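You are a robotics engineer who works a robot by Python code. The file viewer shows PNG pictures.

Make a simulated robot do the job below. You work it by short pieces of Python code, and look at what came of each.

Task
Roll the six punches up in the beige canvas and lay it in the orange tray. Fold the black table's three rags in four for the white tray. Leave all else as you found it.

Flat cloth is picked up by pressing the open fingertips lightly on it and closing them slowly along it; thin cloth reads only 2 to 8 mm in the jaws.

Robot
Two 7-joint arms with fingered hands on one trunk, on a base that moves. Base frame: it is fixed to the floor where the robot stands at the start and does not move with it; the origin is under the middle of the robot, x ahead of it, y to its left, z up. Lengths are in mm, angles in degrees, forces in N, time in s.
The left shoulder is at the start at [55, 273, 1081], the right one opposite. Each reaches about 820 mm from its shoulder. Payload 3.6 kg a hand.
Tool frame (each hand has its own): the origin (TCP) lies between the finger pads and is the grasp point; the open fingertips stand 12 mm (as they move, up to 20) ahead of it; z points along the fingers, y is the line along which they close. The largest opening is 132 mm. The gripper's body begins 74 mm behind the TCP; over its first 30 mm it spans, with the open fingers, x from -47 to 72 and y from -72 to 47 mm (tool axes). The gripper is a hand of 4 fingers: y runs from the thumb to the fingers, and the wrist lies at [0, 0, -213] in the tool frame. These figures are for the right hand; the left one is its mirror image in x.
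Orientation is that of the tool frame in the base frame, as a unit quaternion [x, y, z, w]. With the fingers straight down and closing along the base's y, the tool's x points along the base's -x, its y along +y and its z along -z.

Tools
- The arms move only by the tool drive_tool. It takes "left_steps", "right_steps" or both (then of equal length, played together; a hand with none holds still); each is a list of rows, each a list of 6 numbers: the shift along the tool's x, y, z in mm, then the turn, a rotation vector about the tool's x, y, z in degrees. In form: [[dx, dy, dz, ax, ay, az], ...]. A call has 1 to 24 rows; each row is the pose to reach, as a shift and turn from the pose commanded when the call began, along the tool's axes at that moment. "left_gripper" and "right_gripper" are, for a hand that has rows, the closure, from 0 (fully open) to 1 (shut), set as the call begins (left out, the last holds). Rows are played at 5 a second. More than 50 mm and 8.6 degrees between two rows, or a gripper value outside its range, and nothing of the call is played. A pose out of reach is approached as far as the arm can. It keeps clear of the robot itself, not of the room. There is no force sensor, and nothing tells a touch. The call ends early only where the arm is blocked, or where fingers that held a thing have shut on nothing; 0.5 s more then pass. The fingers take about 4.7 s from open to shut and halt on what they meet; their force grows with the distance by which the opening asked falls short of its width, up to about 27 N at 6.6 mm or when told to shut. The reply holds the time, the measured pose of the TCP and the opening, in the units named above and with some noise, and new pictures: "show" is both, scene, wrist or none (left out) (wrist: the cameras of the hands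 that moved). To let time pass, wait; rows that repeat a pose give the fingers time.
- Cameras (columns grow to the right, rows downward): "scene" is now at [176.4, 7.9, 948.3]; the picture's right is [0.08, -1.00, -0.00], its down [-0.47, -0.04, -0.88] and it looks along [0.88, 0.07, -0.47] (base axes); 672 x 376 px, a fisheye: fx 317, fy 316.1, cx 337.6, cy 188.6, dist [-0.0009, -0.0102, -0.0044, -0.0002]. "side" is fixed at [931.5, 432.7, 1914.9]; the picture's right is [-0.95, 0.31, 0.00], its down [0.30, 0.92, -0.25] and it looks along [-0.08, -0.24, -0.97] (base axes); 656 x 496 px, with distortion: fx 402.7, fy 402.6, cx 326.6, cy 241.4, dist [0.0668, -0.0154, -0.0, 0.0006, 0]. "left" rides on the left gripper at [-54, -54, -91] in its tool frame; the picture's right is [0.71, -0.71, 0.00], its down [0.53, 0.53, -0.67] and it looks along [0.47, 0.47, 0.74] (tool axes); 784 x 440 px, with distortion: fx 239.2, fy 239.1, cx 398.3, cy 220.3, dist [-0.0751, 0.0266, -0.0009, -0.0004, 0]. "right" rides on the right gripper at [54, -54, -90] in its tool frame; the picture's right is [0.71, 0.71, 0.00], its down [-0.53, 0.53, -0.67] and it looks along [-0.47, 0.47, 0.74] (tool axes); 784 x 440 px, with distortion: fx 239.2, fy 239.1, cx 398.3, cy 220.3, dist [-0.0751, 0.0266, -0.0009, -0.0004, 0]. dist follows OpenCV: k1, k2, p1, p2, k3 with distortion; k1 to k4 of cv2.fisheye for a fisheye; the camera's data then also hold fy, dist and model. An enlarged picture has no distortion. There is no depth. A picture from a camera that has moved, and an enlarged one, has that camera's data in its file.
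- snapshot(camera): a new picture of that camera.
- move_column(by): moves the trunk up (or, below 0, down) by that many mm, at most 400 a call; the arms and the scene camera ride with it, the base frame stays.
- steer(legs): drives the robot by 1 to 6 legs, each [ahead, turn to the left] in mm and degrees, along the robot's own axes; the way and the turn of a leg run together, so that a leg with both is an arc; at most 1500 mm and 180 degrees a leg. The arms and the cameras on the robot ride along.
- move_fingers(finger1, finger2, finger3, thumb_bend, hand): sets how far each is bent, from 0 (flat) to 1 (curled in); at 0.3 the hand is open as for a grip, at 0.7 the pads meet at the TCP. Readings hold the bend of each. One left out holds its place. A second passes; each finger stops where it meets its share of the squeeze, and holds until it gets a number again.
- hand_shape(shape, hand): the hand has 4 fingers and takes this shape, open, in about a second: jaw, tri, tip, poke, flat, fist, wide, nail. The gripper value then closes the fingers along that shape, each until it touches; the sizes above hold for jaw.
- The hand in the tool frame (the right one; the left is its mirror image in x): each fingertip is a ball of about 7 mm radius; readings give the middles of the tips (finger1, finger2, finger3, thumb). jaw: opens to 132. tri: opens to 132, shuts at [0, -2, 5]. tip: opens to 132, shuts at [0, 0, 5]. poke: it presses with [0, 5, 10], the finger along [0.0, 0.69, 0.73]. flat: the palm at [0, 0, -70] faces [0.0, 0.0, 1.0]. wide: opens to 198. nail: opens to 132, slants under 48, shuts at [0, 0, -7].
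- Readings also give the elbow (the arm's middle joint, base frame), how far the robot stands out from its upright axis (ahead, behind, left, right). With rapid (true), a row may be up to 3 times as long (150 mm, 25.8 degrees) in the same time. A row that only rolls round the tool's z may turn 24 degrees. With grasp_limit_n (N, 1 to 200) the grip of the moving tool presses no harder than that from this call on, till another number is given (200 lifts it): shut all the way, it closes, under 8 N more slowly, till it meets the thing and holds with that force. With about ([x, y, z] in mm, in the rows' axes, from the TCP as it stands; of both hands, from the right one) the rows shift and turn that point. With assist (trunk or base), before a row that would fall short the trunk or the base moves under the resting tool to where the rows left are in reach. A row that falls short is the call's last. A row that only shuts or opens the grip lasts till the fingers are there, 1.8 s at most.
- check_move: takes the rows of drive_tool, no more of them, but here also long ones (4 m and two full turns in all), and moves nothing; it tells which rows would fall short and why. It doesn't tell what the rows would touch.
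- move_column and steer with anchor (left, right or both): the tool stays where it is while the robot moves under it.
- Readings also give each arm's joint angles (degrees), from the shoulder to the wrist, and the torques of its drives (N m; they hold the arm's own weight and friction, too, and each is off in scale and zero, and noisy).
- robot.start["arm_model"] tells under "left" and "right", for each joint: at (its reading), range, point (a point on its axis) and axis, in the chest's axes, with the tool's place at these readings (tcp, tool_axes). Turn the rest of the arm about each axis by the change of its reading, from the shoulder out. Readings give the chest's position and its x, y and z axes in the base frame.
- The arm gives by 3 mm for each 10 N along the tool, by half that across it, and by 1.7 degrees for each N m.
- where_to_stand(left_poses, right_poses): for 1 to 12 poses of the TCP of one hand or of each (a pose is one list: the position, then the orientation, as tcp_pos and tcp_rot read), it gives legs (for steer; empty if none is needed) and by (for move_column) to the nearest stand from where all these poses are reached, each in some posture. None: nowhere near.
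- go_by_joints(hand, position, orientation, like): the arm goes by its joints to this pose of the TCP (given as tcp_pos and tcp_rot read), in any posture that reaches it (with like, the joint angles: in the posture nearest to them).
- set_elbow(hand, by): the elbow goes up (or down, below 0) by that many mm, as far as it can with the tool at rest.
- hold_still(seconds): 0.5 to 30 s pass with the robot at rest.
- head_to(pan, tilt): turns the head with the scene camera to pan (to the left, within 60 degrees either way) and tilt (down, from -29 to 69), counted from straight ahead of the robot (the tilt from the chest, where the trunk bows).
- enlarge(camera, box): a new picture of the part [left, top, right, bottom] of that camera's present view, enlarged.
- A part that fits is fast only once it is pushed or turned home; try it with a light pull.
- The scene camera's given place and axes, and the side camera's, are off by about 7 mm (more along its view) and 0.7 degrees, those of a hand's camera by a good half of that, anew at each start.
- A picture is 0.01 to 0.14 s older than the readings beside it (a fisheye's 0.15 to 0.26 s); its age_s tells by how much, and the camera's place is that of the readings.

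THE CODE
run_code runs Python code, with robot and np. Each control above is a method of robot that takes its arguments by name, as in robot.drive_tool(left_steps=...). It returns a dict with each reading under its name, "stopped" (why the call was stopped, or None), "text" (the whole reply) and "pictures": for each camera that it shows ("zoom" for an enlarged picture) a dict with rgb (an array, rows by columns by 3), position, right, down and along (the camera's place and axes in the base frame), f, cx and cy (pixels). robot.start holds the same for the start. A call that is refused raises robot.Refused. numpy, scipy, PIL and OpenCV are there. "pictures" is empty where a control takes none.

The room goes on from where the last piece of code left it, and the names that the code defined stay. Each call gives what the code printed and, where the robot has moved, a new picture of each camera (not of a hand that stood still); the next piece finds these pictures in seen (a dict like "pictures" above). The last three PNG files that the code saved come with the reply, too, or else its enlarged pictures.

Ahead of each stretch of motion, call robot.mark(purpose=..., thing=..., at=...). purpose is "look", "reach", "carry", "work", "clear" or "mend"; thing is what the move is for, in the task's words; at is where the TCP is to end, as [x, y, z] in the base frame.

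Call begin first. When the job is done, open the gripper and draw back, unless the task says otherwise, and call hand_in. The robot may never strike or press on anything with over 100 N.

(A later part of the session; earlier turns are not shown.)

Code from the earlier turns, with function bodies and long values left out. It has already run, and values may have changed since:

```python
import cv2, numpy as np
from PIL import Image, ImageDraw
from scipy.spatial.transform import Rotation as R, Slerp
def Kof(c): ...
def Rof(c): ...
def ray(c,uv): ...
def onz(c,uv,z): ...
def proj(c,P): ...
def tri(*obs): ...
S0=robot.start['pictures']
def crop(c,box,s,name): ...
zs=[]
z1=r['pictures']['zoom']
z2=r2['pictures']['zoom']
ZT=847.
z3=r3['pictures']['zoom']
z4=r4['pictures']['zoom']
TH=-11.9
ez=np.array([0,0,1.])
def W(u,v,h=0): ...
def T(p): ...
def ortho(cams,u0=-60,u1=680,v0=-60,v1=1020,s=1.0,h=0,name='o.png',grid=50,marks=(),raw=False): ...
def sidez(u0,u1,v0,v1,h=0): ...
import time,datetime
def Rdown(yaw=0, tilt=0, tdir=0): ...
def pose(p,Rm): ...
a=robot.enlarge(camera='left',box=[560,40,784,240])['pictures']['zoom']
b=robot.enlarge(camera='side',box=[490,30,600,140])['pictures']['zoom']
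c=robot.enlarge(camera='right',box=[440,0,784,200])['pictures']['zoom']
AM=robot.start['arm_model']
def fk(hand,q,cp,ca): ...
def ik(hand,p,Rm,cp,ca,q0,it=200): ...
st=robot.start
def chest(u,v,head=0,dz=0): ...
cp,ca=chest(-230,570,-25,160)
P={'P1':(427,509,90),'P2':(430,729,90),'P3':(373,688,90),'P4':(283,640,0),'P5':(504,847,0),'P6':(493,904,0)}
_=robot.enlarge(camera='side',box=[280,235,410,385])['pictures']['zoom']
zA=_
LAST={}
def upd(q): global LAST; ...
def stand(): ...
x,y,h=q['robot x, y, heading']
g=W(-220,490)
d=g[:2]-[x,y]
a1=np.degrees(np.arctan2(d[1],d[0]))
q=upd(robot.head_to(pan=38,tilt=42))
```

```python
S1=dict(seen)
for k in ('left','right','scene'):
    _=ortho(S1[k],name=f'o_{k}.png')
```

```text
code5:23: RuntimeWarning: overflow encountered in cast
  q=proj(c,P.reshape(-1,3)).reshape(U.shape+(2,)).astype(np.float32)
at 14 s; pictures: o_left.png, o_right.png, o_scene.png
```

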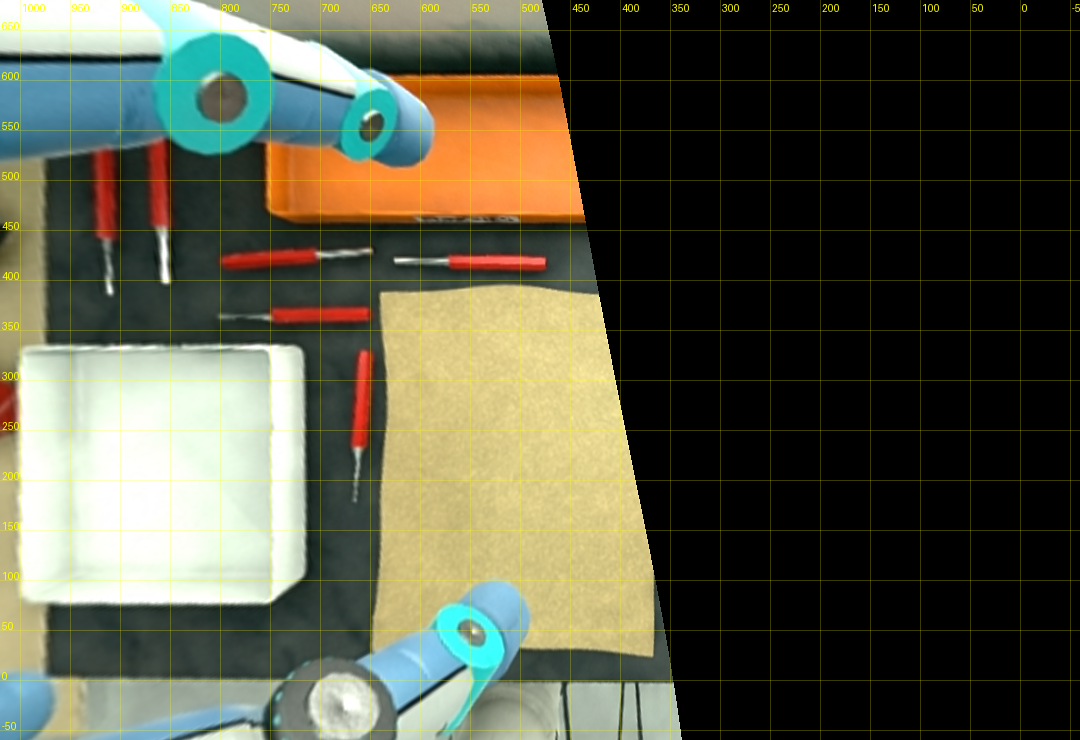

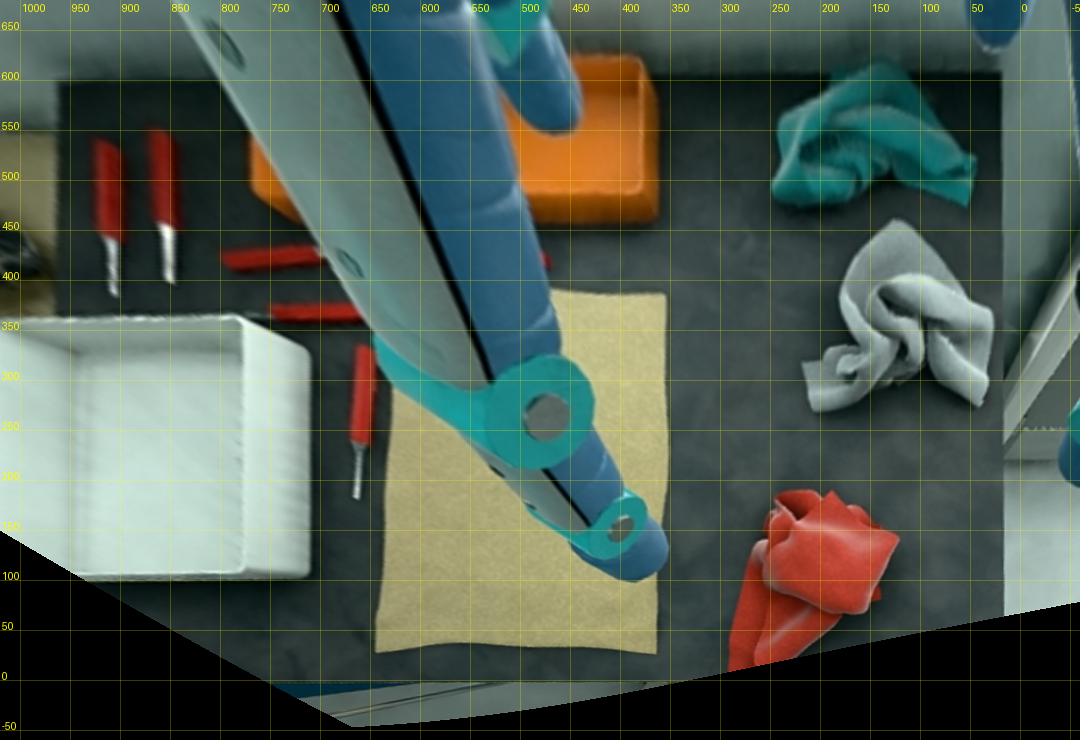

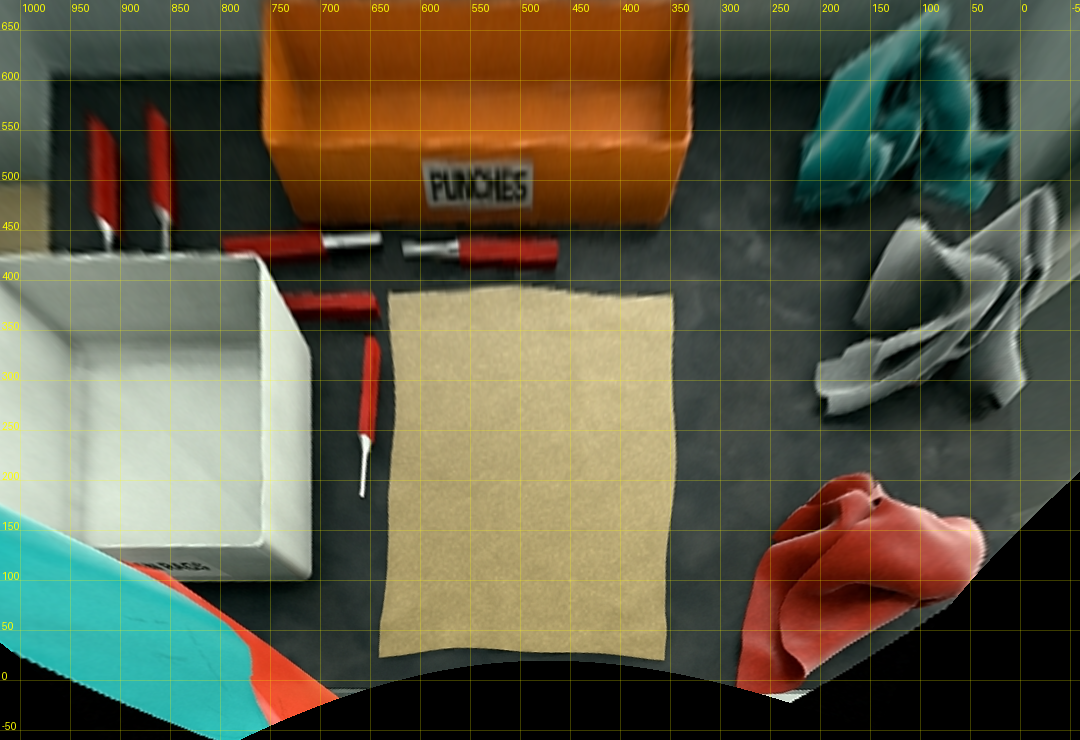

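```python
import warnings;warnings.filterwarnings('ignore')
from scipy.optimize import least_squares
def o2ray(c,xy,u1=680,v1=1020,s=1,h=0):
    P=W(u1-xy[1]/s,v1-xy[0]/s,h);d=Rof(c)@(P-c['position']);return d/np.linalg.norm(d)
def p2ray(c,uv): return Rof(c)@ray(c,uv)[0]
VIEWS={};OBS=[]
def addview(name,cam,c): VIEWS[name]=(cam,np.array(c['position'],float),Rof(c))
addview('side','side',S0['side'])
for k in('left','right','scene'): addview(k+'0',k,S0[k]);addview(k+'1',k,S1[k])
def addo(view,c,d,sig=0.003):
    for n,xy in d.items(): OBS.append((view,n,o2ray(c,xy),sig))
def addp(view,c,d,sig=0.003):
    for n,xy in d.items(): OBS.append((view,n,p2ray(c,xy),sig))
addo('side',S0['side'],dict(cFL=(385,649),cFR=(672,652),cBL=(394,283),cBR=(681,285),t1=(411,251),j1=(469,253),t2=(390,241),j2=(334,246),t3=(233,309),j3=(289,308),t4=(370,495),j4=(375,440),t5=(178,275),j5=(175,219),t6=(120,286),j6=(117,230)),0.001)
addp('side',z1,dict(TFR=(461,38),TBR=(34,76)),0.0015);addp('side',z2,dict(TFL=(598,383)),0.002)
addo('left1',S1['left'],dict(cBL=(381,293),cFR=(654,656),t1=(394,260),j1=(449,261),t2=(372,251),j2=(316,256),t3=(220,316),j3=(272,316),t4=(355,501),j4=(359,448),t5=(166,284),j5=(163,227),t6=(110,294),j6=(106,239),TFL=(46,678)),0.0025)
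addo('right1',S1['right'],dict(cFL=(376,652),cFR=(657,654),cBR=(666,295),t4=(356,498),j4=(360,444),t5=(170,283),j5=(167,224),t6=(115,296),j6=(111,239),TBR=(1002,73)),0.0025)
addo('scene1',S1['scene'],dict(cFL=(379,657),cFR=(665,660),cBL=(389,294),cBR=(673,296),t1=(404,249),j1=(460,251),t2=(380,239),j2=(323,242),t4=(362,496),j4=(366,436),TBR=(1012,78)),0.0025)
addp('right0',S0['right'],dict(TFR=(423,21),TBR=(153,246),cBR=(350,293)),0.003)
addp('left0',S0['left'],dict(TFL=(163,232)),0.003)
addp('scene0',zs[2],dict(TFR=(427,504)),0.002);addp('scene0',zs[0],dict(TFL=(153,420),cFL=(401,428)),0.002);addp('scene0',zs[1],dict(cFR=(92,449),cBR=(359,326),t1=(84,300),j1=(138,302)),0.002)
LH=lambda n:{'c':2,'t':7,'j':7,'T':0}[n[0]]
def BA():
    names=sorted({o[1] for o in OBS});cams=['side','scene','left','right'];vs=list(VIEWS)
    L0={}
    for v,n,d,s in OBS:
        if n not in L0:
            _,p,Rc=VIEWS[v];dd=Rc.T@d;L0[n]=(p+dd*(847-p[2])/dd[2])[:2]
    def un(x):
        return x[0],dict(zip(cams,x[1:25].reshape(4,6))),dict(zip(vs,x[25:25+6*len(vs)].reshape(-1,6))),dict(zip(names,x[25+6*len(vs):].reshape(-1,2)))
    def f(x):
        z,C,V,L=un(x);res=[]
        Rv={};Pv={}
        for v in vs:
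            cam,p,Rc=VIEWS[v];e=C[cam]+V[v]
            Pv[v]=p+Rc.T@e[:3];Rv[v]=R.from_rotvec(np.radians(e[3:])).as_matrix().T@Rc
            res+=list(V[v]/({'side':[.01]*6,'scene':[1.5]*3+[.15]*3}.get(cam,[2]*3+[.25]*3)))
        for v,n,d,s in OBS:
            q=Rv[v]@(np.r_[L[n],z+LH(n)]-Pv[v]);res+=list((q/np.linalg.norm(q)-d)/s)
        for cam in cams: res+=list(C[cam]/(np.array([4,4,7,.45,.45,.45])*(1 if cam in('side','scene') else .55)))
        return np.array(res)
    x0=np.r_[847,np.zeros(24+6*len(vs)),np.concatenate([L0[n] for n in names])]
    s=least_squares(f,x0,loss='soft_l1',f_scale=2);z,C,V,L=un(s.x)
    print('z',z,'+-',np.sqrt(np.linalg.inv(s.jac.T@s.jac)[0,0]),'cost',s.cost,len(OBS))
    return z,C,V,L
zz,CAL,VV,LM=BA()
with np.printoptions(precision=2):
    print(CAL);print(VV)
for n in LM: print(n,T(np.r_[LM[n],ZT])[:2])
```

```text
z 846.2491200429338 +- 2.960473122945281 cost 24.522015644171393 66
{'side': array([ 0.77,  5.32,  9.56, -0.46,  0.43, -0.2 ]), 'scene': array([-7.02, -1.99,  3.58,  0.1 , -0.19, -0.17]), 'left': array([-0.1 , -0.94, -4.03, -0.1 ,  0.02, -0.03]), 'right': array([-0.54, -0.39, -4.48, -0.14,  0.03,  0.09])}
{'side': array([ 0.,  0.,  0., -0.,  0., -0.]), 'left0': array([ 0.02, -0.44,  0.04,  0.06,  0.01,  0.06]), 'left1': array([-0.1 , -0.32, -1.04, -0.16,  0.02, -0.09]), 'right0': array([-0.14, -0.32, -0.93, -0.01, -0.06,  0.12]), 'right1': array([-0.31, -0.01, -0.14, -0.13,  0.09, -0.03]), 'scene0': array([-0.6 , -0.45, -0.43,  0.04, -0.06,  0.07]), 'scene1': array([-0.16,  0.18,  0.6 , -0.03,  0.04, -0.09])}
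TBR [612.8  16.5]
TFL [ -4.1 978.6]
TFR [-2.7 16.2]
cBL [388.2 639.2]
cBR [386.7 356.6]
cFL [ 26.2 647. ]
cFR [ 24.4 363.9]
j1 [418.6 567.5]
j2 [424.8 699.6]
j3 [364.1 743.4]
j4 [234.6 657.6]
j5 [452.3 854.8]
j6 [440.7 912.2]
t1 [420.2 623. ]
t2 [429.6 644.6]
t3 [363.3 797.8]
t4 [180.2 662.1]
t5 [396.2 852. ]
t6 [385.4 909.1]
at 14 s; pictures: none, as the robot has not moved
```

```python
ZT=846.
def fix(c,cam,parent=None):
    e=CAL[cam];Rp=Rof(parent if parent is not None else c)
    c=dict(c);c['position']=np.array(c['position'],float)+Rp.T@e[:3]
    Rw=Rp.T@R.from_rotvec(np.radians(e[3:])).as_matrix()@Rp
    for k in('right','down','along'): c[k]=Rw@np.array(c[k],float)
    return c
def snap(cam): return fix(robot.snapshot(camera=cam)['pictures'][cam],cam)
def zoom(cam,box):
    par=robot.snapshot(camera=cam)['pictures'][cam] if cam=='scene' else None
    return fix(robot.enlarge(camera=cam,box=[int(x) for x in box])['pictures']['zoom'],cam,par)
def zoomat(cam,u0,u1,v0,v1,hs=(0,)):
    c=snap(cam);H,Wd=c['rgb'].shape[:2]
    q=proj(c,[W(u,v,h) for u in np.linspace(u0,u1,3) for v in np.linspace(v0,v1,3) for h in hs])
    b=[max(0,q[:,0].min()-2),max(0,q[:,1].min()-2),min(Wd,q[:,0].max()+3),min(H,q[:,1].max()+3)]
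    return zoom(cam,b)
CMD={}
def meas(h): return np.array(LAST[h+'_tcp_pos'],float),R.from_quat(LAST[h+'_tcp_rot'])
def sync(*hs):
    for h in hs or('left','right'): CMD[h]=meas(h)
sync()
def tips(h):
    p,Rm=meas(h);return p+Rm.apply(np.array(LAST[h+'_fingertips']))
def ang(a,b): return np.degrees((a.inv()*b).magnitude())
def curve(a,b,ctrl=(),step=42,rstep=8.0,n=None,ease=0.6,rspan=(0,1)):
    # Bezier from pose a to pose b through control points; returns poses (without a)
    P=np.array([a[0],*ctrl,b[0]],float);t=np.linspace(0,1,300)
    Q=np.repeat(P[None],300,0)
    while Q.shape[1]>1: Q=Q[:,:-1]*(1-t)[:,None,None]+Q[:,1:]*t[:,None,None]
    Q=Q[:,0];s=np.r_[0,np.cumsum(np.linalg.norm(np.diff(Q,axis=0),axis=1))];Ls=s[-1]
    rv=(a[1].inv()*b[1]).as_rotvec();A=np.degrees(np.linalg.norm(rv))
    fr=np.clip(((s/Ls if Ls>1 else t)-rspan[0])/(rspan[1]-rspan[0]),0,1)
    cost=np.r_[0,np.cumsum(np.maximum(np.diff(s)/step,np.diff(fr)*A/rstep)+1e-9)]
    N=n or max(1,int(np.ceil(cost[-1]*(1+ease*0.18))))
    x=np.arange(1,N+1)/N
    k=ease*0.18/(2*np.pi);x=x-k*np.sin(2*np.pi*x)
    ti=np.interp(x*cost[-1],cost,t)
    return [(np.array([np.interp(tt,t,Q[:,j]) for j in range(3)]),a[1]*R.from_rotvec(rv*np.interp(tt,t,fr))) for tt in ti]
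def rows(h,poses,base=None):
    p0,R0=base or CMD[h]
    return [[float(x) for x in np.r_[R0.inv().apply(p-p0),np.degrees((R0.inv()*Rm).as_rotvec())]] for p,Rm in poses]
def report(hs):
    for h in hs:
        p,Rm=meas(h);print(h,'tcp',T(p),'err',T(p)-T(CMD[h][0]),'rot err %.1f'%ang(Rm,CMD[h][1]),'gap',LAST[h+'_finger_gap'],'tip h',T(tips(h))[:,2],'q',np.array(LAST[h+'_joint angles']).round(0))
def play(L=None,Rr=None,gl=None,gr=None,quiet=False,**kw):
    tr={h:list(x) for h,x in(('left',L),('right',Rr)) if x}
    N=max(len(x) for x in tr.values())
    for h in tr: tr[h]+= [tr[h][-1]]*(N-len(tr[h]))
    nc=int(np.ceil(N/24));cuts=np.linspace(0,N,nc+1).round().astype(int)
    for i in range(nc):
        a={h+'_steps':rows(h,tr[h][cuts[i]:cuts[i+1]]) for h in tr}
        if i==0:
            if gl is not None:a['left_gripper']=float(gl)
            if gr is not None:a['right_gripper']=float(gr)
        q=upd(robot.drive_tool(**a,**kw))
        for h in tr: CMD[h]=tr[h][cuts[i+1]-1]
        if q.get('stopped'):
            report(tr);print(q['text'][:600]);sync(*tr);raise RuntimeError('stopped: '+str(q['stopped']))
    if not quiet: report(tr)
    return q
def check(L=None,Rr=None):
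    a={}
    for h,x in(('left',L),('right',Rr)):
        if x:
            idx=np.unique(np.linspace(0,len(x)-1,min(24,len(x))).round().astype(int));a[h+'_steps']=rows(h,[x[i] for i in idx])
    if len(a)==2:
        n=max(map(len,a.values()))
        for k in a:a[k]+=[a[k][-1]]*(n-len(a[k]))
    print(robot.check_move(**a)['text'])
G=lambda gap:1-gap/132.
def mark(purpose,thing,p): robot.mark(purpose=purpose,thing=thing,at=[round(float(x),1) for x in p])
PUN={}
for i in range(1,7):
    j=T(np.r_[LM[f'j{i}'],ZT])[:2];t=T(np.r_[LM[f't{i}'],ZT])[:2];d=(t-j)/np.linalg.norm(t-j)
    PUN[i]=(j-43*d,np.degrees(np.arctan2(d[1],d[0])));print(i,PUN[i])
u,v=PUN[4][0]
tg=(W(u,v,70),Rdown(-45-4))
pa=curve(CMD['left'],tg,ctrl=[W(u,v,200)])
check(L=pa)
mark('reach','first punch',W(u,v,17))
q=play(L=pa,gl=G(52))
print(LAST['left_fingertips'],LAST['left_bend'])
```

```text
1 (array([417.4, 524.5]), np.float64(88.36129859525688))
2 (array([421. , 742.5]), np.float64(-84.95147408334336))
3 (array([364.7, 700.4]), np.float64(90.77904262679856))
4 (array([277.4, 654.1]), np.float64(175.2807184361745))
5 (array([495.2, 857. ]), np.float64(-177.0807453033672))
6 (array([483.6, 914.6]), np.float64(-176.7585589080095))
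every row is in reach
left fingertips at the last pose, as now bent (base frame): [[861.0, 327.0, 913.0], [890.0, 426.0, 913.0], [791.0, 455.0, 912.0], [762.0, 356.0, 912.0]]
left tcp [277.7 654.6  70. ] err [0.2 0.6 0. ] rot err 0.3 gap 52.8 tip h [65.4 65.  65.  65.4] q [  61.   85.  -80.  128. -101.   68.  -47.]
[[-31.7, -0.2, 4.7], [-0.3, 31.7, 5.0], [31.6, -0.2, 4.9], [0.5, -33.4, 4.6]] [0.54, 0.54, 0.54, 0.54]
at 16 s; pictures: scene, left, side
```

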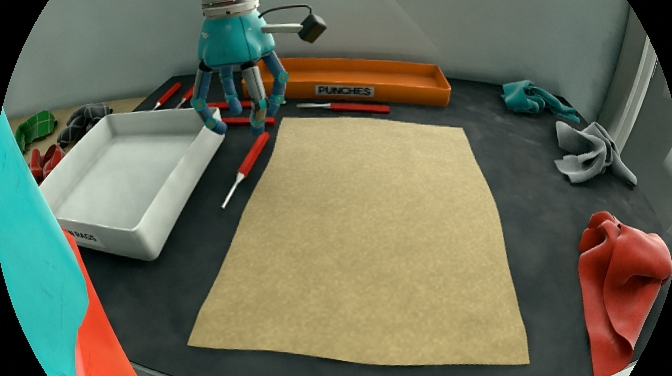

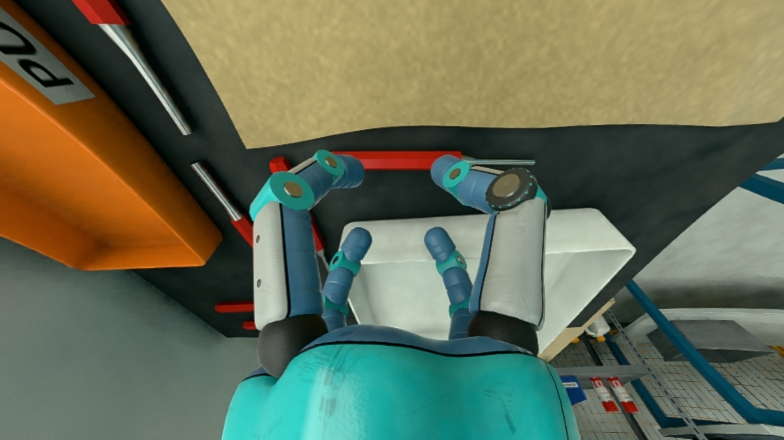

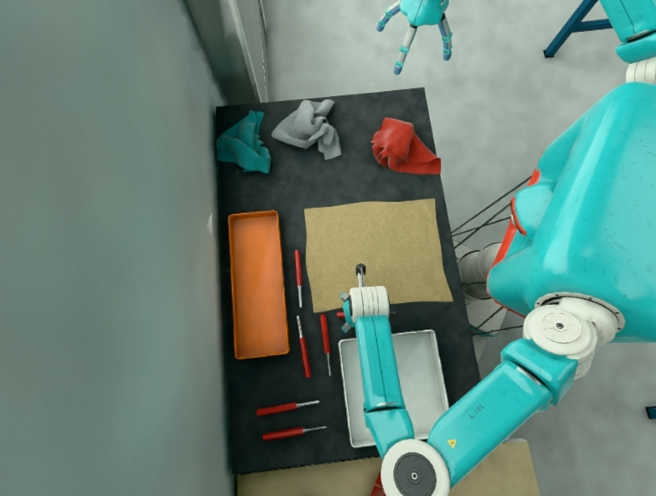

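```python
def overlay(c,name,hands=('left',),pts=(),s=1):
    im=Image.fromarray(c['rgb']);im=im.resize((im.width*s,im.height*s),Image.BICUBIC);d=ImageDraw.Draw(im)
    for h in hands:
        for p in tips(h):
            dd=p-c['position'];dd/=np.linalg.norm(dd);e1=np.cross(dd,c['down']);e1/=np.linalg.norm(e1);e2=np.cross(dd,e1)
            q=(proj(c,[p+7*(np.cos(t)*e1+np.sin(t)*e2) for t in np.linspace(0,6.29,30)])+.5)*s
            d.line([tuple(x) for x in q],fill=(255,255,0))
    for p in pts:
        x,y=(proj(c,p)+.5)*s;d.ellipse([x-3,y-3,x+3,y+3],outline=(255,0,255))
    im.save(name)
cL=snap('left');L2=seen['left']
zl=zoom('left',[230,110,570,290]);overlay(zl,'a.png',pts=[np.r_[LM[n],ZT+LH(n)] for n in LM])
zc=zoom('scene',[170,10,340,220]);overlay(zc,'b.png',pts=[np.r_[LM[n],ZT+LH(n)] for n in LM])
_=ortho(cL,150,480,520,800,s=3,h=7,name='c.png',grid=20,marks=[T(np.r_[LM[n],ZT]) for n in LM])
```

```text
at 16 s; pictures: a.png, b.png, c.png
```

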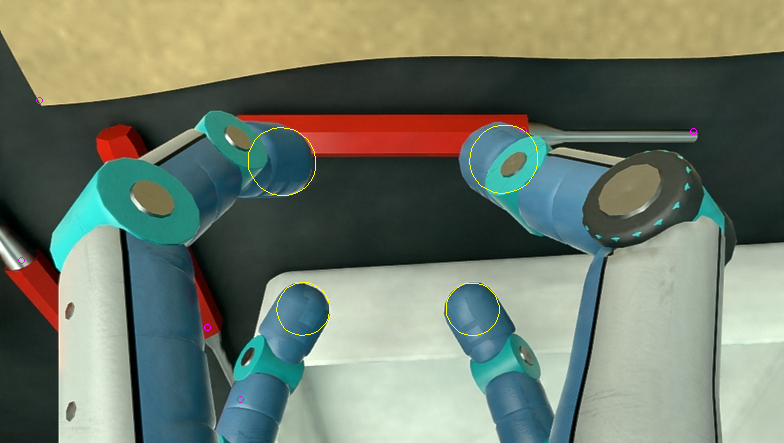

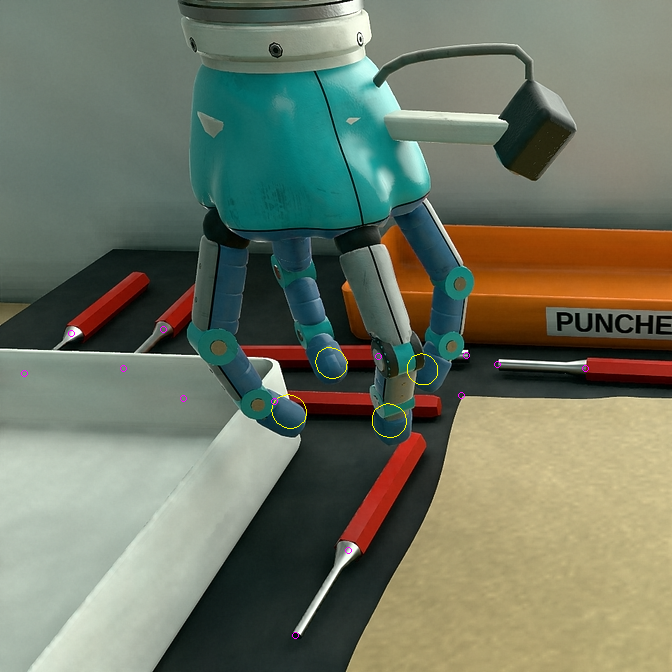

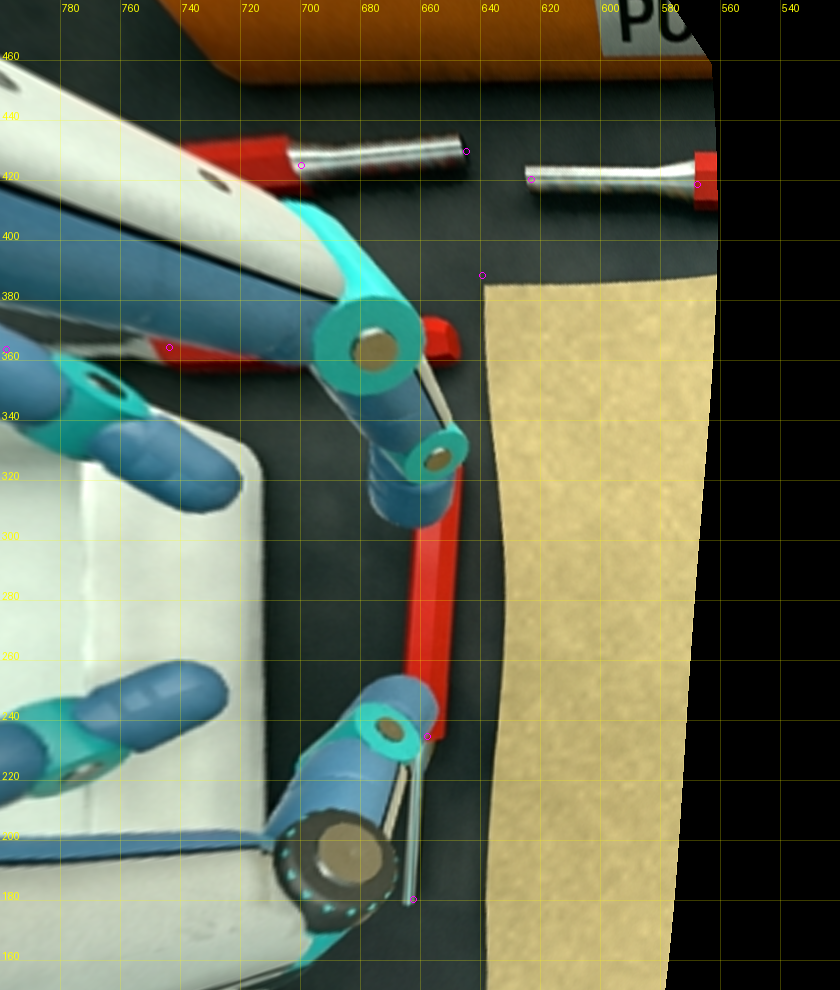

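```python
tg=(W(278,655.7,16),Rdown(-49))
q=play(L=curve(CMD['left'],tg,step=16),gl=G(41))
print(LAST['left_fingertips'],LAST['left_joint torques'])
zl=zoom('left',[230,110,570,290]);overlay(zl,'a.png')
zc=zoom('scene',[200,90,310,220]);overlay(zc,'b.png')
```

```text
left tcp [278.8 655.8  16.4] err [0.8 0.1 0.4] rot err 0.2 gap 41.2 tip h [11.4 11.8 11.9 11.7] q [  57.   80.  -84.  124. -108.   63.  -46.]
[[-26.3, -0.1, 5.0], [0.5, 27.0, 4.6], [25.8, -0.4, 4.5], [-0.4, -27.2, 4.7]] [10.84, 8.07, 5.06, 0.72, 0.01, -0.1, 0.17]
at 17 s; pictures: scene, left, side, a.png, b.png
```

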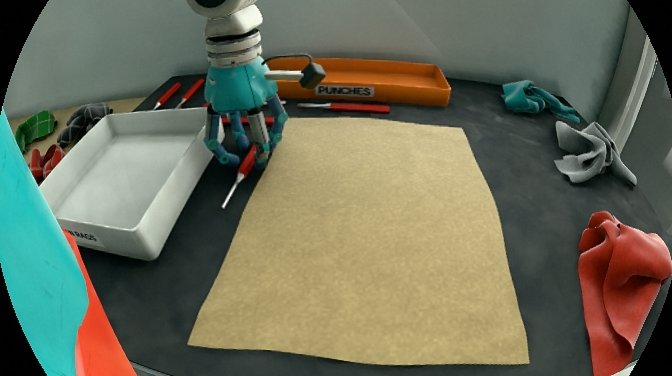

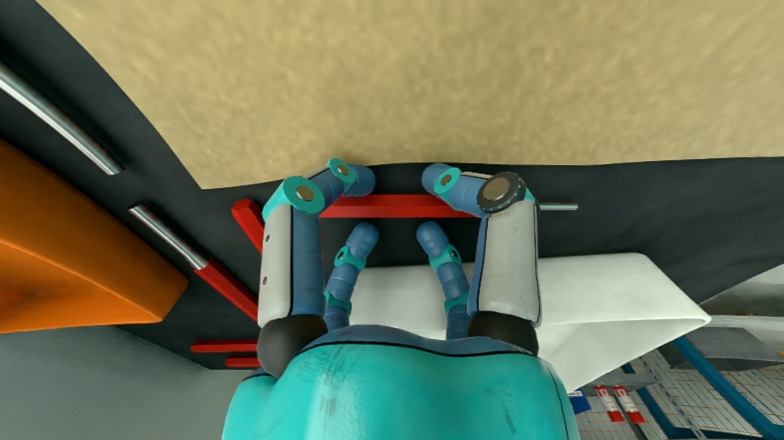

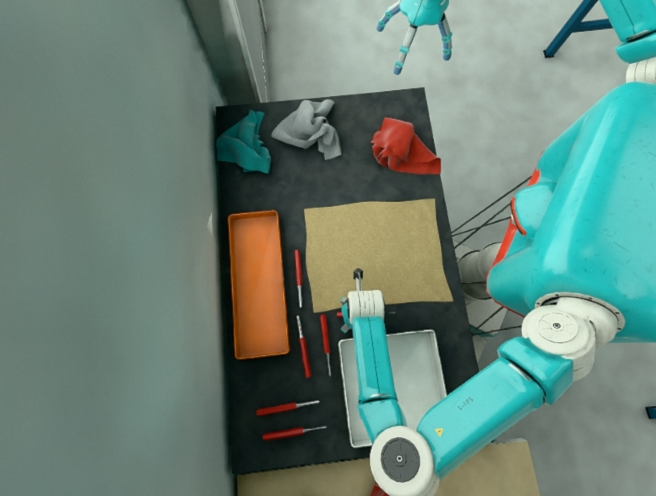

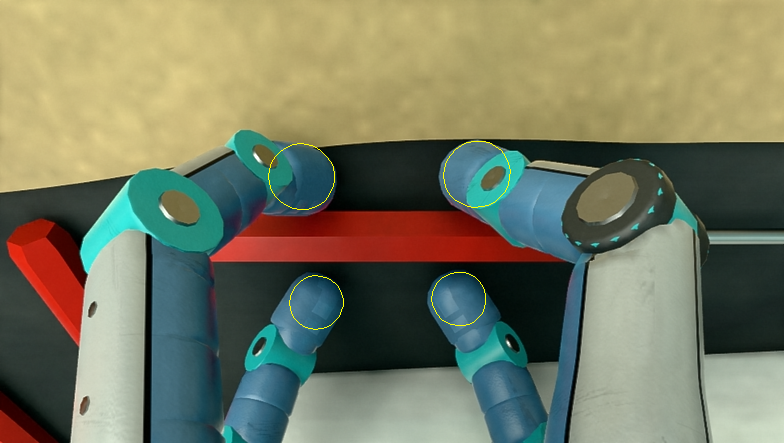

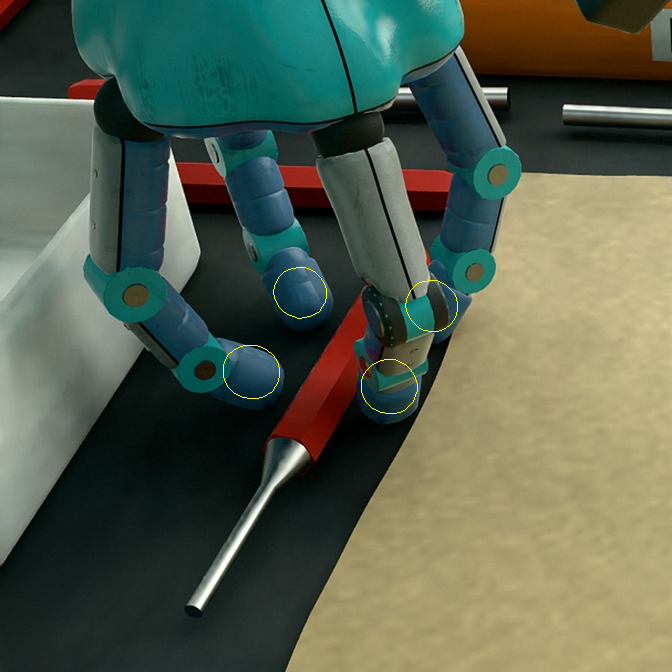

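```python
cL2=snap('left')
for n,a_,b_ in [('cBL',(247,149),(202,189)),('t4',(535,162),(578,207)),('t1',(187,133),(117,171)),('t2',(196,164),(133,209))]:
    p,e=tri((cL,a_),(cL2,b_));print(n,T(p),e,T(np.r_[LM[n],ZT]))
print(T(onz(zl,(390,211),ZT+10)),T(onz(zl,(390,262),ZT+10)))
```

```text
cBL [388.  641.    2.2] [0.1, 0.1] [388.2 639.2   0. ]
t4 [179.4 662.7   9.2] [0.0, 0.0] [180.2 662.1   0. ]
t1 [422.8 625.    5.2] [0.2, 0.2] [420.2 623.    0. ]
t2 [424.  644.3  12.9] [0.2, 0.2] [429.6 644.6   0. ]
[277.6 647.2  10. ] [278.7 662.8  10. ]
at 17 s; pictures: none, as the robot has not moved
```

```python
tg=(W(278,655.2,14),Rdown(-49))
q=play(L=[tg])
q=play(L=[tg],gl=1,grasp_limit_n=15)
print(LAST['left_fingertips'])
mark('carry','first punch to the canvas',W(177,507,17))
tg=(W(177,507,32),Rdown(45))
pa=curve(CMD['left'],tg,ctrl=[W(278,655,120),W(190,520,110)],rspan=(0.15,0.92))
check(L=pa)
q=play(L=pa)
print(LAST['left_fingertips'])
zc=zoomat('scene',100,260,380,620,(0,60));overlay(zc,'b.png')
```

```text
left tcp [278.8 655.6  16.5] err [0.8 0.4 2.5] rot err 0.1 gap 40.4 tip h [11.5 11.9 12.  11.6] q [  57.   80.  -84.  124. -108.   63.  -46.]
left tcp [278.3 653.7  16.2] err [ 0.3 -1.5  2.2] rot err 0.5 gap 19.2 tip h [10.8 10.9 12.2 10.5] q [  57.   80.  -84.  124. -108.   63.  -46.]
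[[-14.9, 0.4, 5.5], [1.1, 15.1, 5.2], [14.2, -0.3, 3.9], [0.3, -16.8, 5.8]]
every row is in reach
left fingertips at the last pose, as now bent (base frame): [[710.0, 276.0, 874.0], [689.0, 281.0, 874.0], [686.0, 260.0, 875.0], [706.0, 255.0, 874.0]]
left tcp [177.3 507.2  32.4] err [0.3 0.2 0.4] rot err 0.3 gap 18.4 tip h [26.9 27.1 28.5 26.7] q [  62.   50.  -79.  124. -112.   81.   76.]
[[-14.9, 0.4, 5.5], [1.1, 15.1, 5.2], [14.2, -0.3, 3.9], [0.3, -16.8, 5.8]]
at 23 s; pictures: scene, left, side, b.png
```

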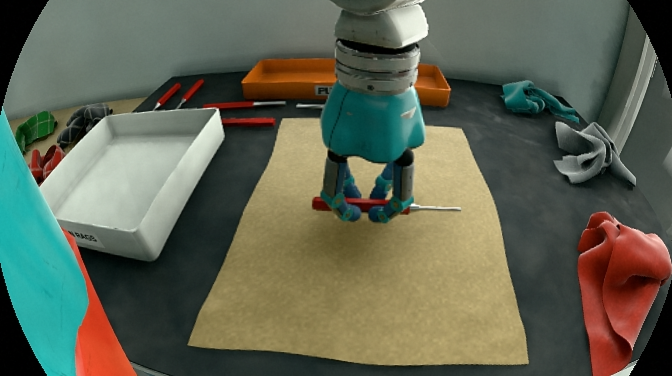

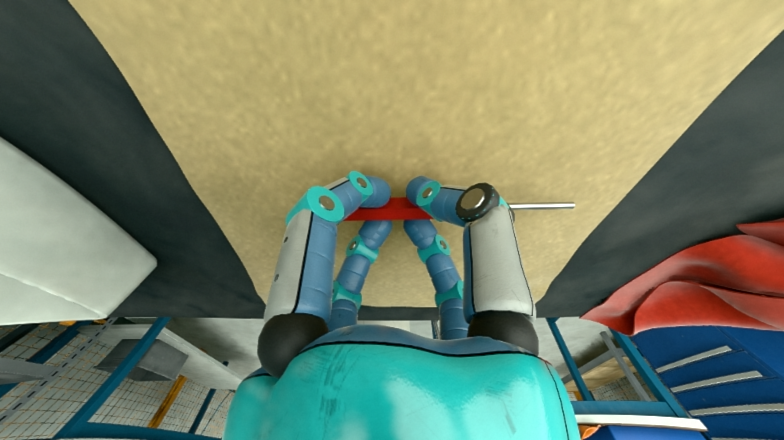

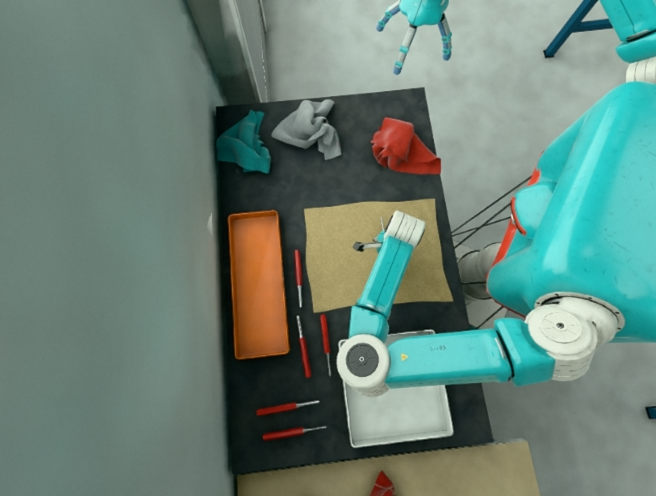

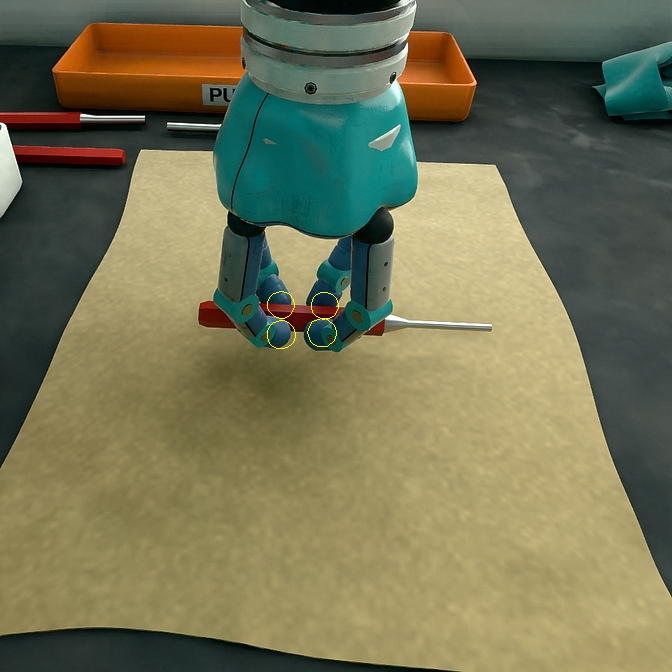

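```python
q=play(L=curve(CMD['left'],(W(177,507,18),Rdown(45)),step=8))
q=play(L=[CMD['left']],gl=G(36))
def toolpt(c,uv,pose,axis,val):
    d=pose[1].inv().apply(ray(c,uv)[0]);o=pose[1].inv().apply(c['position']-pose[0]);return o+d*(val-o[axis])/d[axis]
ps=(W(278.8,655.8,16.4),Rdown(-49))
print('PIP',toolpt(zl,(179,207),ps,1,-9),'DIP',toolpt(zl,(263,156),ps,1,-8),'PIP edge',toolpt(zl,(82,250),ps,1,-8),toolpt(zl,(130,172),ps,1,-8))
print('thumb PIP',toolpt(zl,(604,189),ps,0,-9),'DIP',toolpt(zl,(492,179),ps,0,-8))
sd=fix(S0['side'],'side');zAf=fix(zA,'side');z1f=fix(z1,'side');z2f=fix(z2,'side')
print('white corner',T(tri((zAf,(311,357)),(cL,(346,224)))[0]),T(tri((zAf,(311,357)),(fix(S1['scene'],'scene'),(217,109)))[0]))
print('orange near rim',T(onz(zAf,(116,100),ZT+33)),T(onz(zAf,(142,380),ZT+33)))
print('orange corner',T(tri((zAf,(139,395)),(cL,(206,264)))[0]),T(tri((zAf,(139,395)),(fix(S1['scene'],'scene'),(241,81)))[0]))
print('white rim',T(onz(zAf,(306,375),ZT+47)),T(onz(zAf,(322,500),ZT+47)),T(onz(zAf,(340,349),ZT+47)))
```

```text
left tcp [178.  507.4  19.9] err [1.  0.4 1.9] rot err 0.4 gap 18.0 tip h [14.4 14.6 16.  14.2] q [  61.   50.  -80.  123. -114.   80.   75.]
left tcp [177.8 507.4  20.3] err [0.8 0.4 2.3] rot err 0.4 gap 37.6 tip h [14.8 14.7 14.7 15.3] q [  61.   50.  -80.  123. -114.   80.   75.]
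PIP [-47.4  -9.  -36.1] DIP [-38.6  -8.  -11. ] PIP edge [-54.   -8.  -49.5] [-54.4  -8.  -34.4]
thumb PIP [ -9.  -49.5 -34.1] DIP [ -8.  -34.1 -13.4]
white corner [330.  718.7   3.5] [331.5 719.   48.5]
orange near rim [457.9 512.8  33. ] [455.5 721.9  33. ]
orange corner [458.8 731.8  34.2] [458.8 730.7  37.4]
white rim [336.5 731.   47. ] [335. 817.  47.] [310.  715.5  47. ]
at 26 s; pictures: scene, left, side
```

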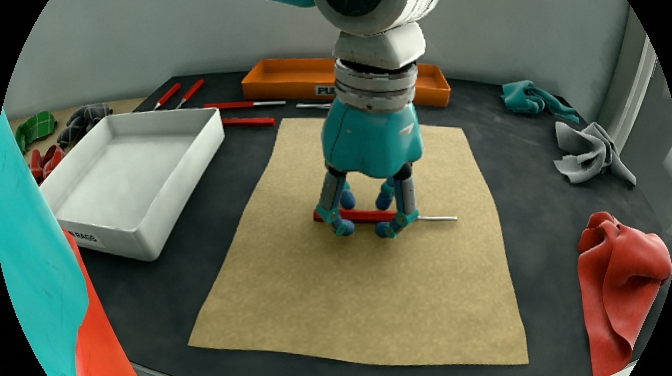

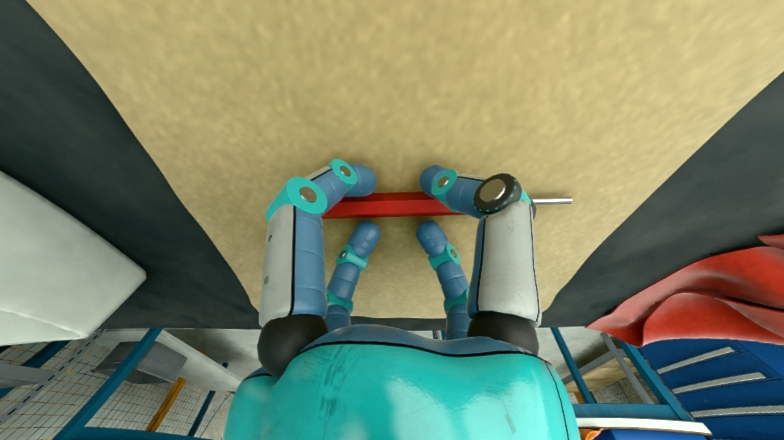

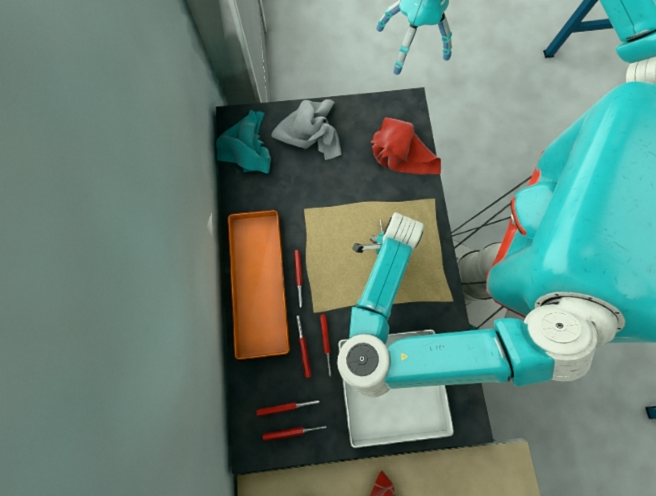

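```python
def reach_punch(u,v,Rm,name,hup=110,h=16.5,gap=39):
    p0=T(CMD['left'][0])
    mark('reach',name,W(u,v,h))
    pa=curve(CMD['left'],(W(u,v,42),Rm),ctrl=[W(p0[0],p0[1],hup+20),W(u,v,hup+20)],rspan=(0.1,0.85),ease=0.4)
    pa+=curve(pa[-1],(W(u,v,h),Rm),n=2,ease=0)
    return play(L=pa,gl=G(gap))
q=reach_punch(365.5,669,Rdown(46),'second punch')
zl=zoom('left',[230,110,570,290]);overlay(zl,'a.png')
zc=zoomat('scene',320,400,600,760,(0,70));overlay(zc,'b.png')
```

```text
left tcp [366.7 669.6  18. ] err [1.2 0.6 1.5] rot err 0.2 gap 39.6 tip h [12.9 12.5 13.4 13.2] q [ 52.  79. -74. 106. -99.  66.  30.]
at 29 s; pictures: scene, left, side, a.png, b.png
```

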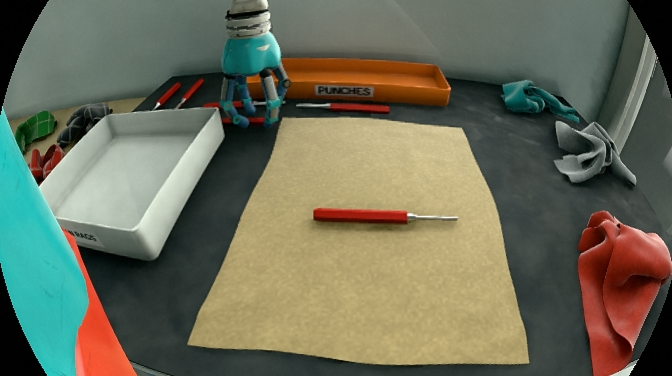

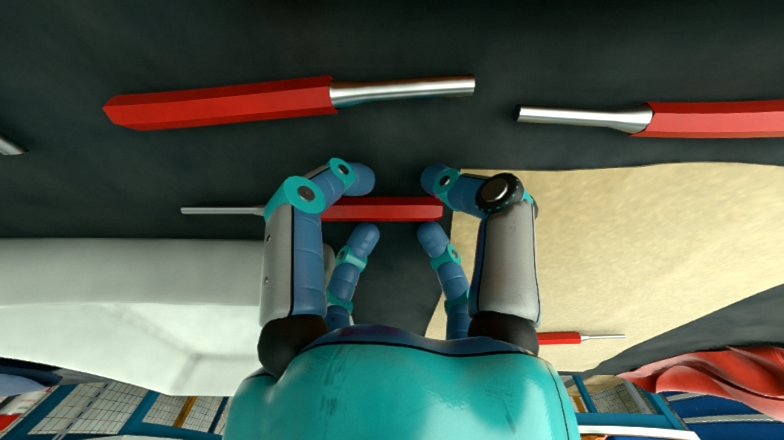

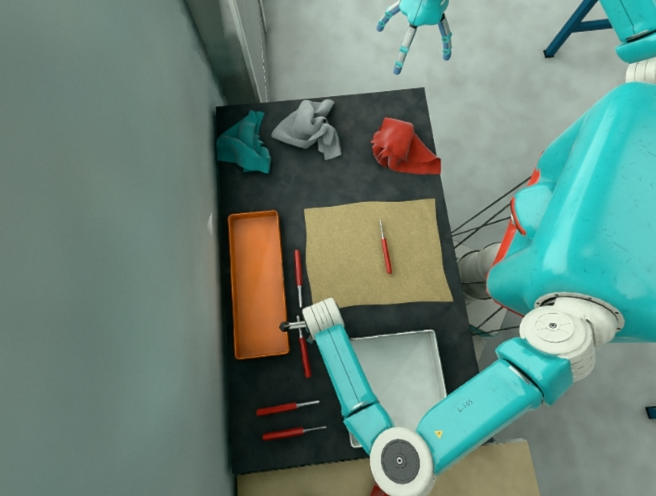

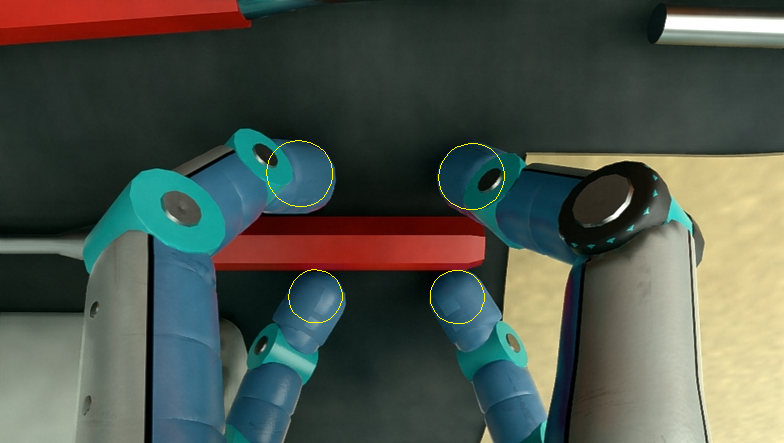

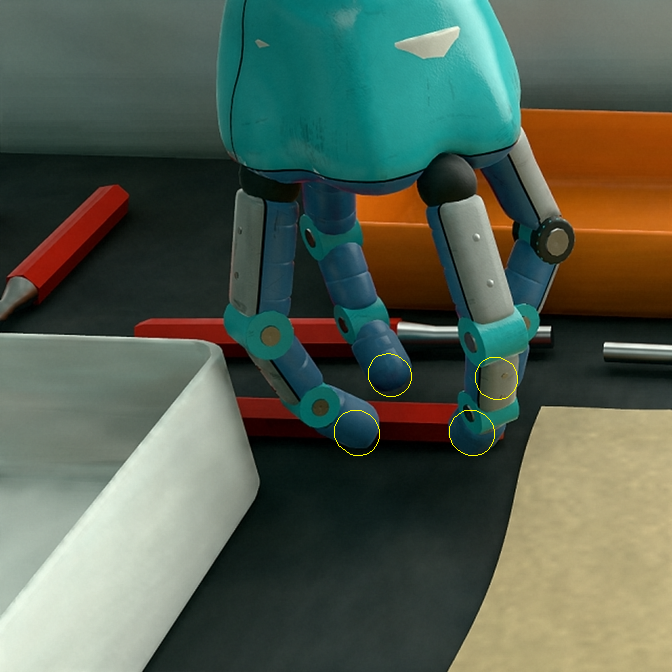

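```python
print(LAST['left_joint torques'])
tg=(W(364.5,669,12.5),Rdown(46))
q=play(L=[tg,tg])
print(LAST['left_joint torques'],LAST['left_fingertips'])
zc=zoomat('scene',320,400,600,760,(0,70));overlay(zc,'b.png')
```

```text
[12.15, 9.68, 5.98, 0.46, -0.29, -0.06, 0.18]
left tcp [365.4 668.9  16.4] err [ 0.9 -0.1  3.9] rot err 0.2 gap 39.6 tip h [11.3 10.7 11.8 11.6] q [ 52.  79. -74. 106. -99.  65.  30.]
[9.57, 9.4, 5.17, 0.54, -0.17, -0.15, 0.12] [[-26.3, 0.0, 5.1], [0.2, 26.7, 5.6], [25.9, 0.0, 4.6], [0.1, -25.6, 4.8]]
at 29 s; pictures: scene, side, b.png
```

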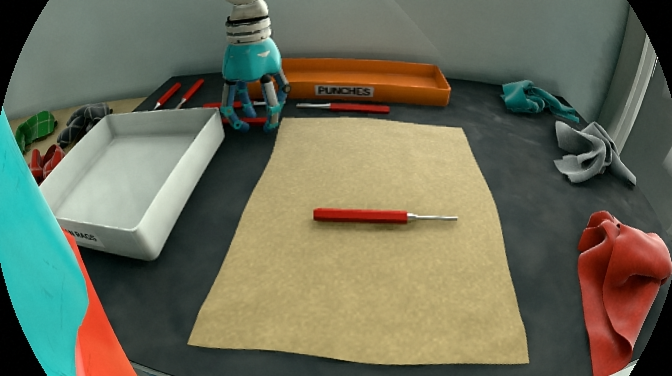

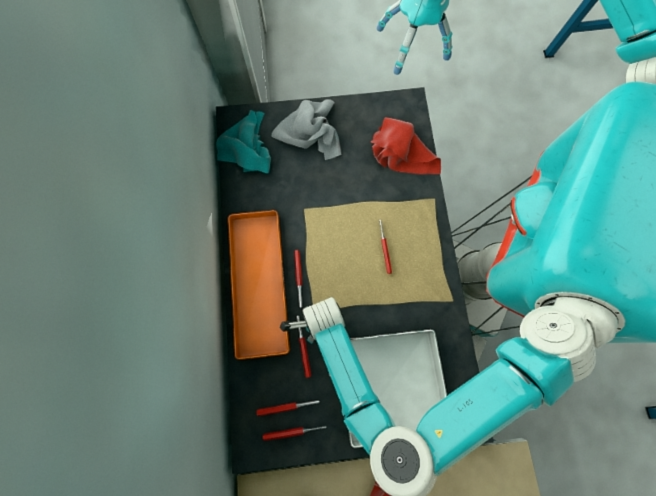

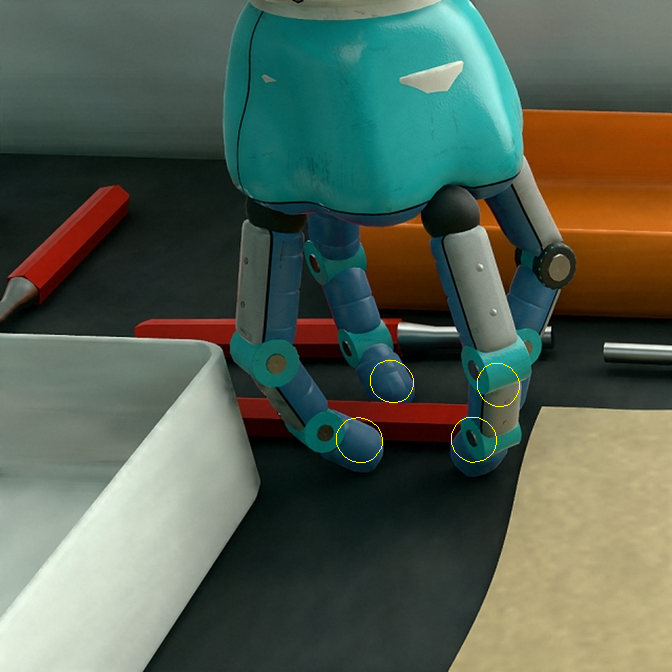

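```python
def settle(t=0.4): time.sleep(t)
cs=snap('scene')
print('first punch',T(onz(cs,(313,215),ZT+9)),T(onz(cs,(408,217),ZT+9)),T(onz(cs,(457,218),ZT+9)))
cl=snap('left')
print('P2',T(onz(cl,(108,112),ZT+7)),T(onz(cl,(334,95),ZT+7)),T(onz(cl,(474,86),ZT+7)))
print('P1',T(onz(cl,(519,114),ZT+7)),T(onz(cl,(646,120),ZT+7)))
tg=(W(364.5,669,16),Rdown(46))
q=play(L=[tg],gl=1,grasp_limit_n=18)
print(LAST['left_fingertips'])
mark('carry','second punch to the canvas',W(147,464,20))
tg=(W(147,464,40),Rdown(45))
pa=curve(CMD['left'],tg,ctrl=[W(364.5,662,125),W(160,470,100)],ease=0.4)
pa+=curve(pa[-1],(W(147,464,23),Rdown(45)),n=2,ease=0)
q=play(L=pa);settle()
zc=zoomat('scene',100,260,380,620,(0,60));overlay(zc,'b.png')
```

```text
first punch [178.  560.5   9. ] [182.2 463.7   9. ] [183.7 410.4   9. ]
P2 [412.6 791.6   7. ] [419.5 694.7   7. ] [423.7 639.8   7. ]
P1 [413.7 618.4   7. ] [413.1 561.2   7. ]
left tcp [365.6 669.   18. ] err [ 1.1 -0.   2. ] rot err 0.1 gap 28.4 tip h [13.3 12.7 12.8 12.7] q [ 52.  79. -74. 106. -99.  66.  30.]
[[-19.5, 0.0, 4.7], [0.1, 21.0, 5.3], [19.3, 0.1, 5.2], [-0.1, -19.6, 5.3]]
left tcp [147.4 464.5  24.2] err [0.4 0.5 1.2] rot err 0.3 gap 0.0 tip h [18.4 17.4 18.  17.7] q [  64.   40.  -80.  118. -112.   83.   80.]
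at 33 s; pictures: scene, left, side, b.png
```

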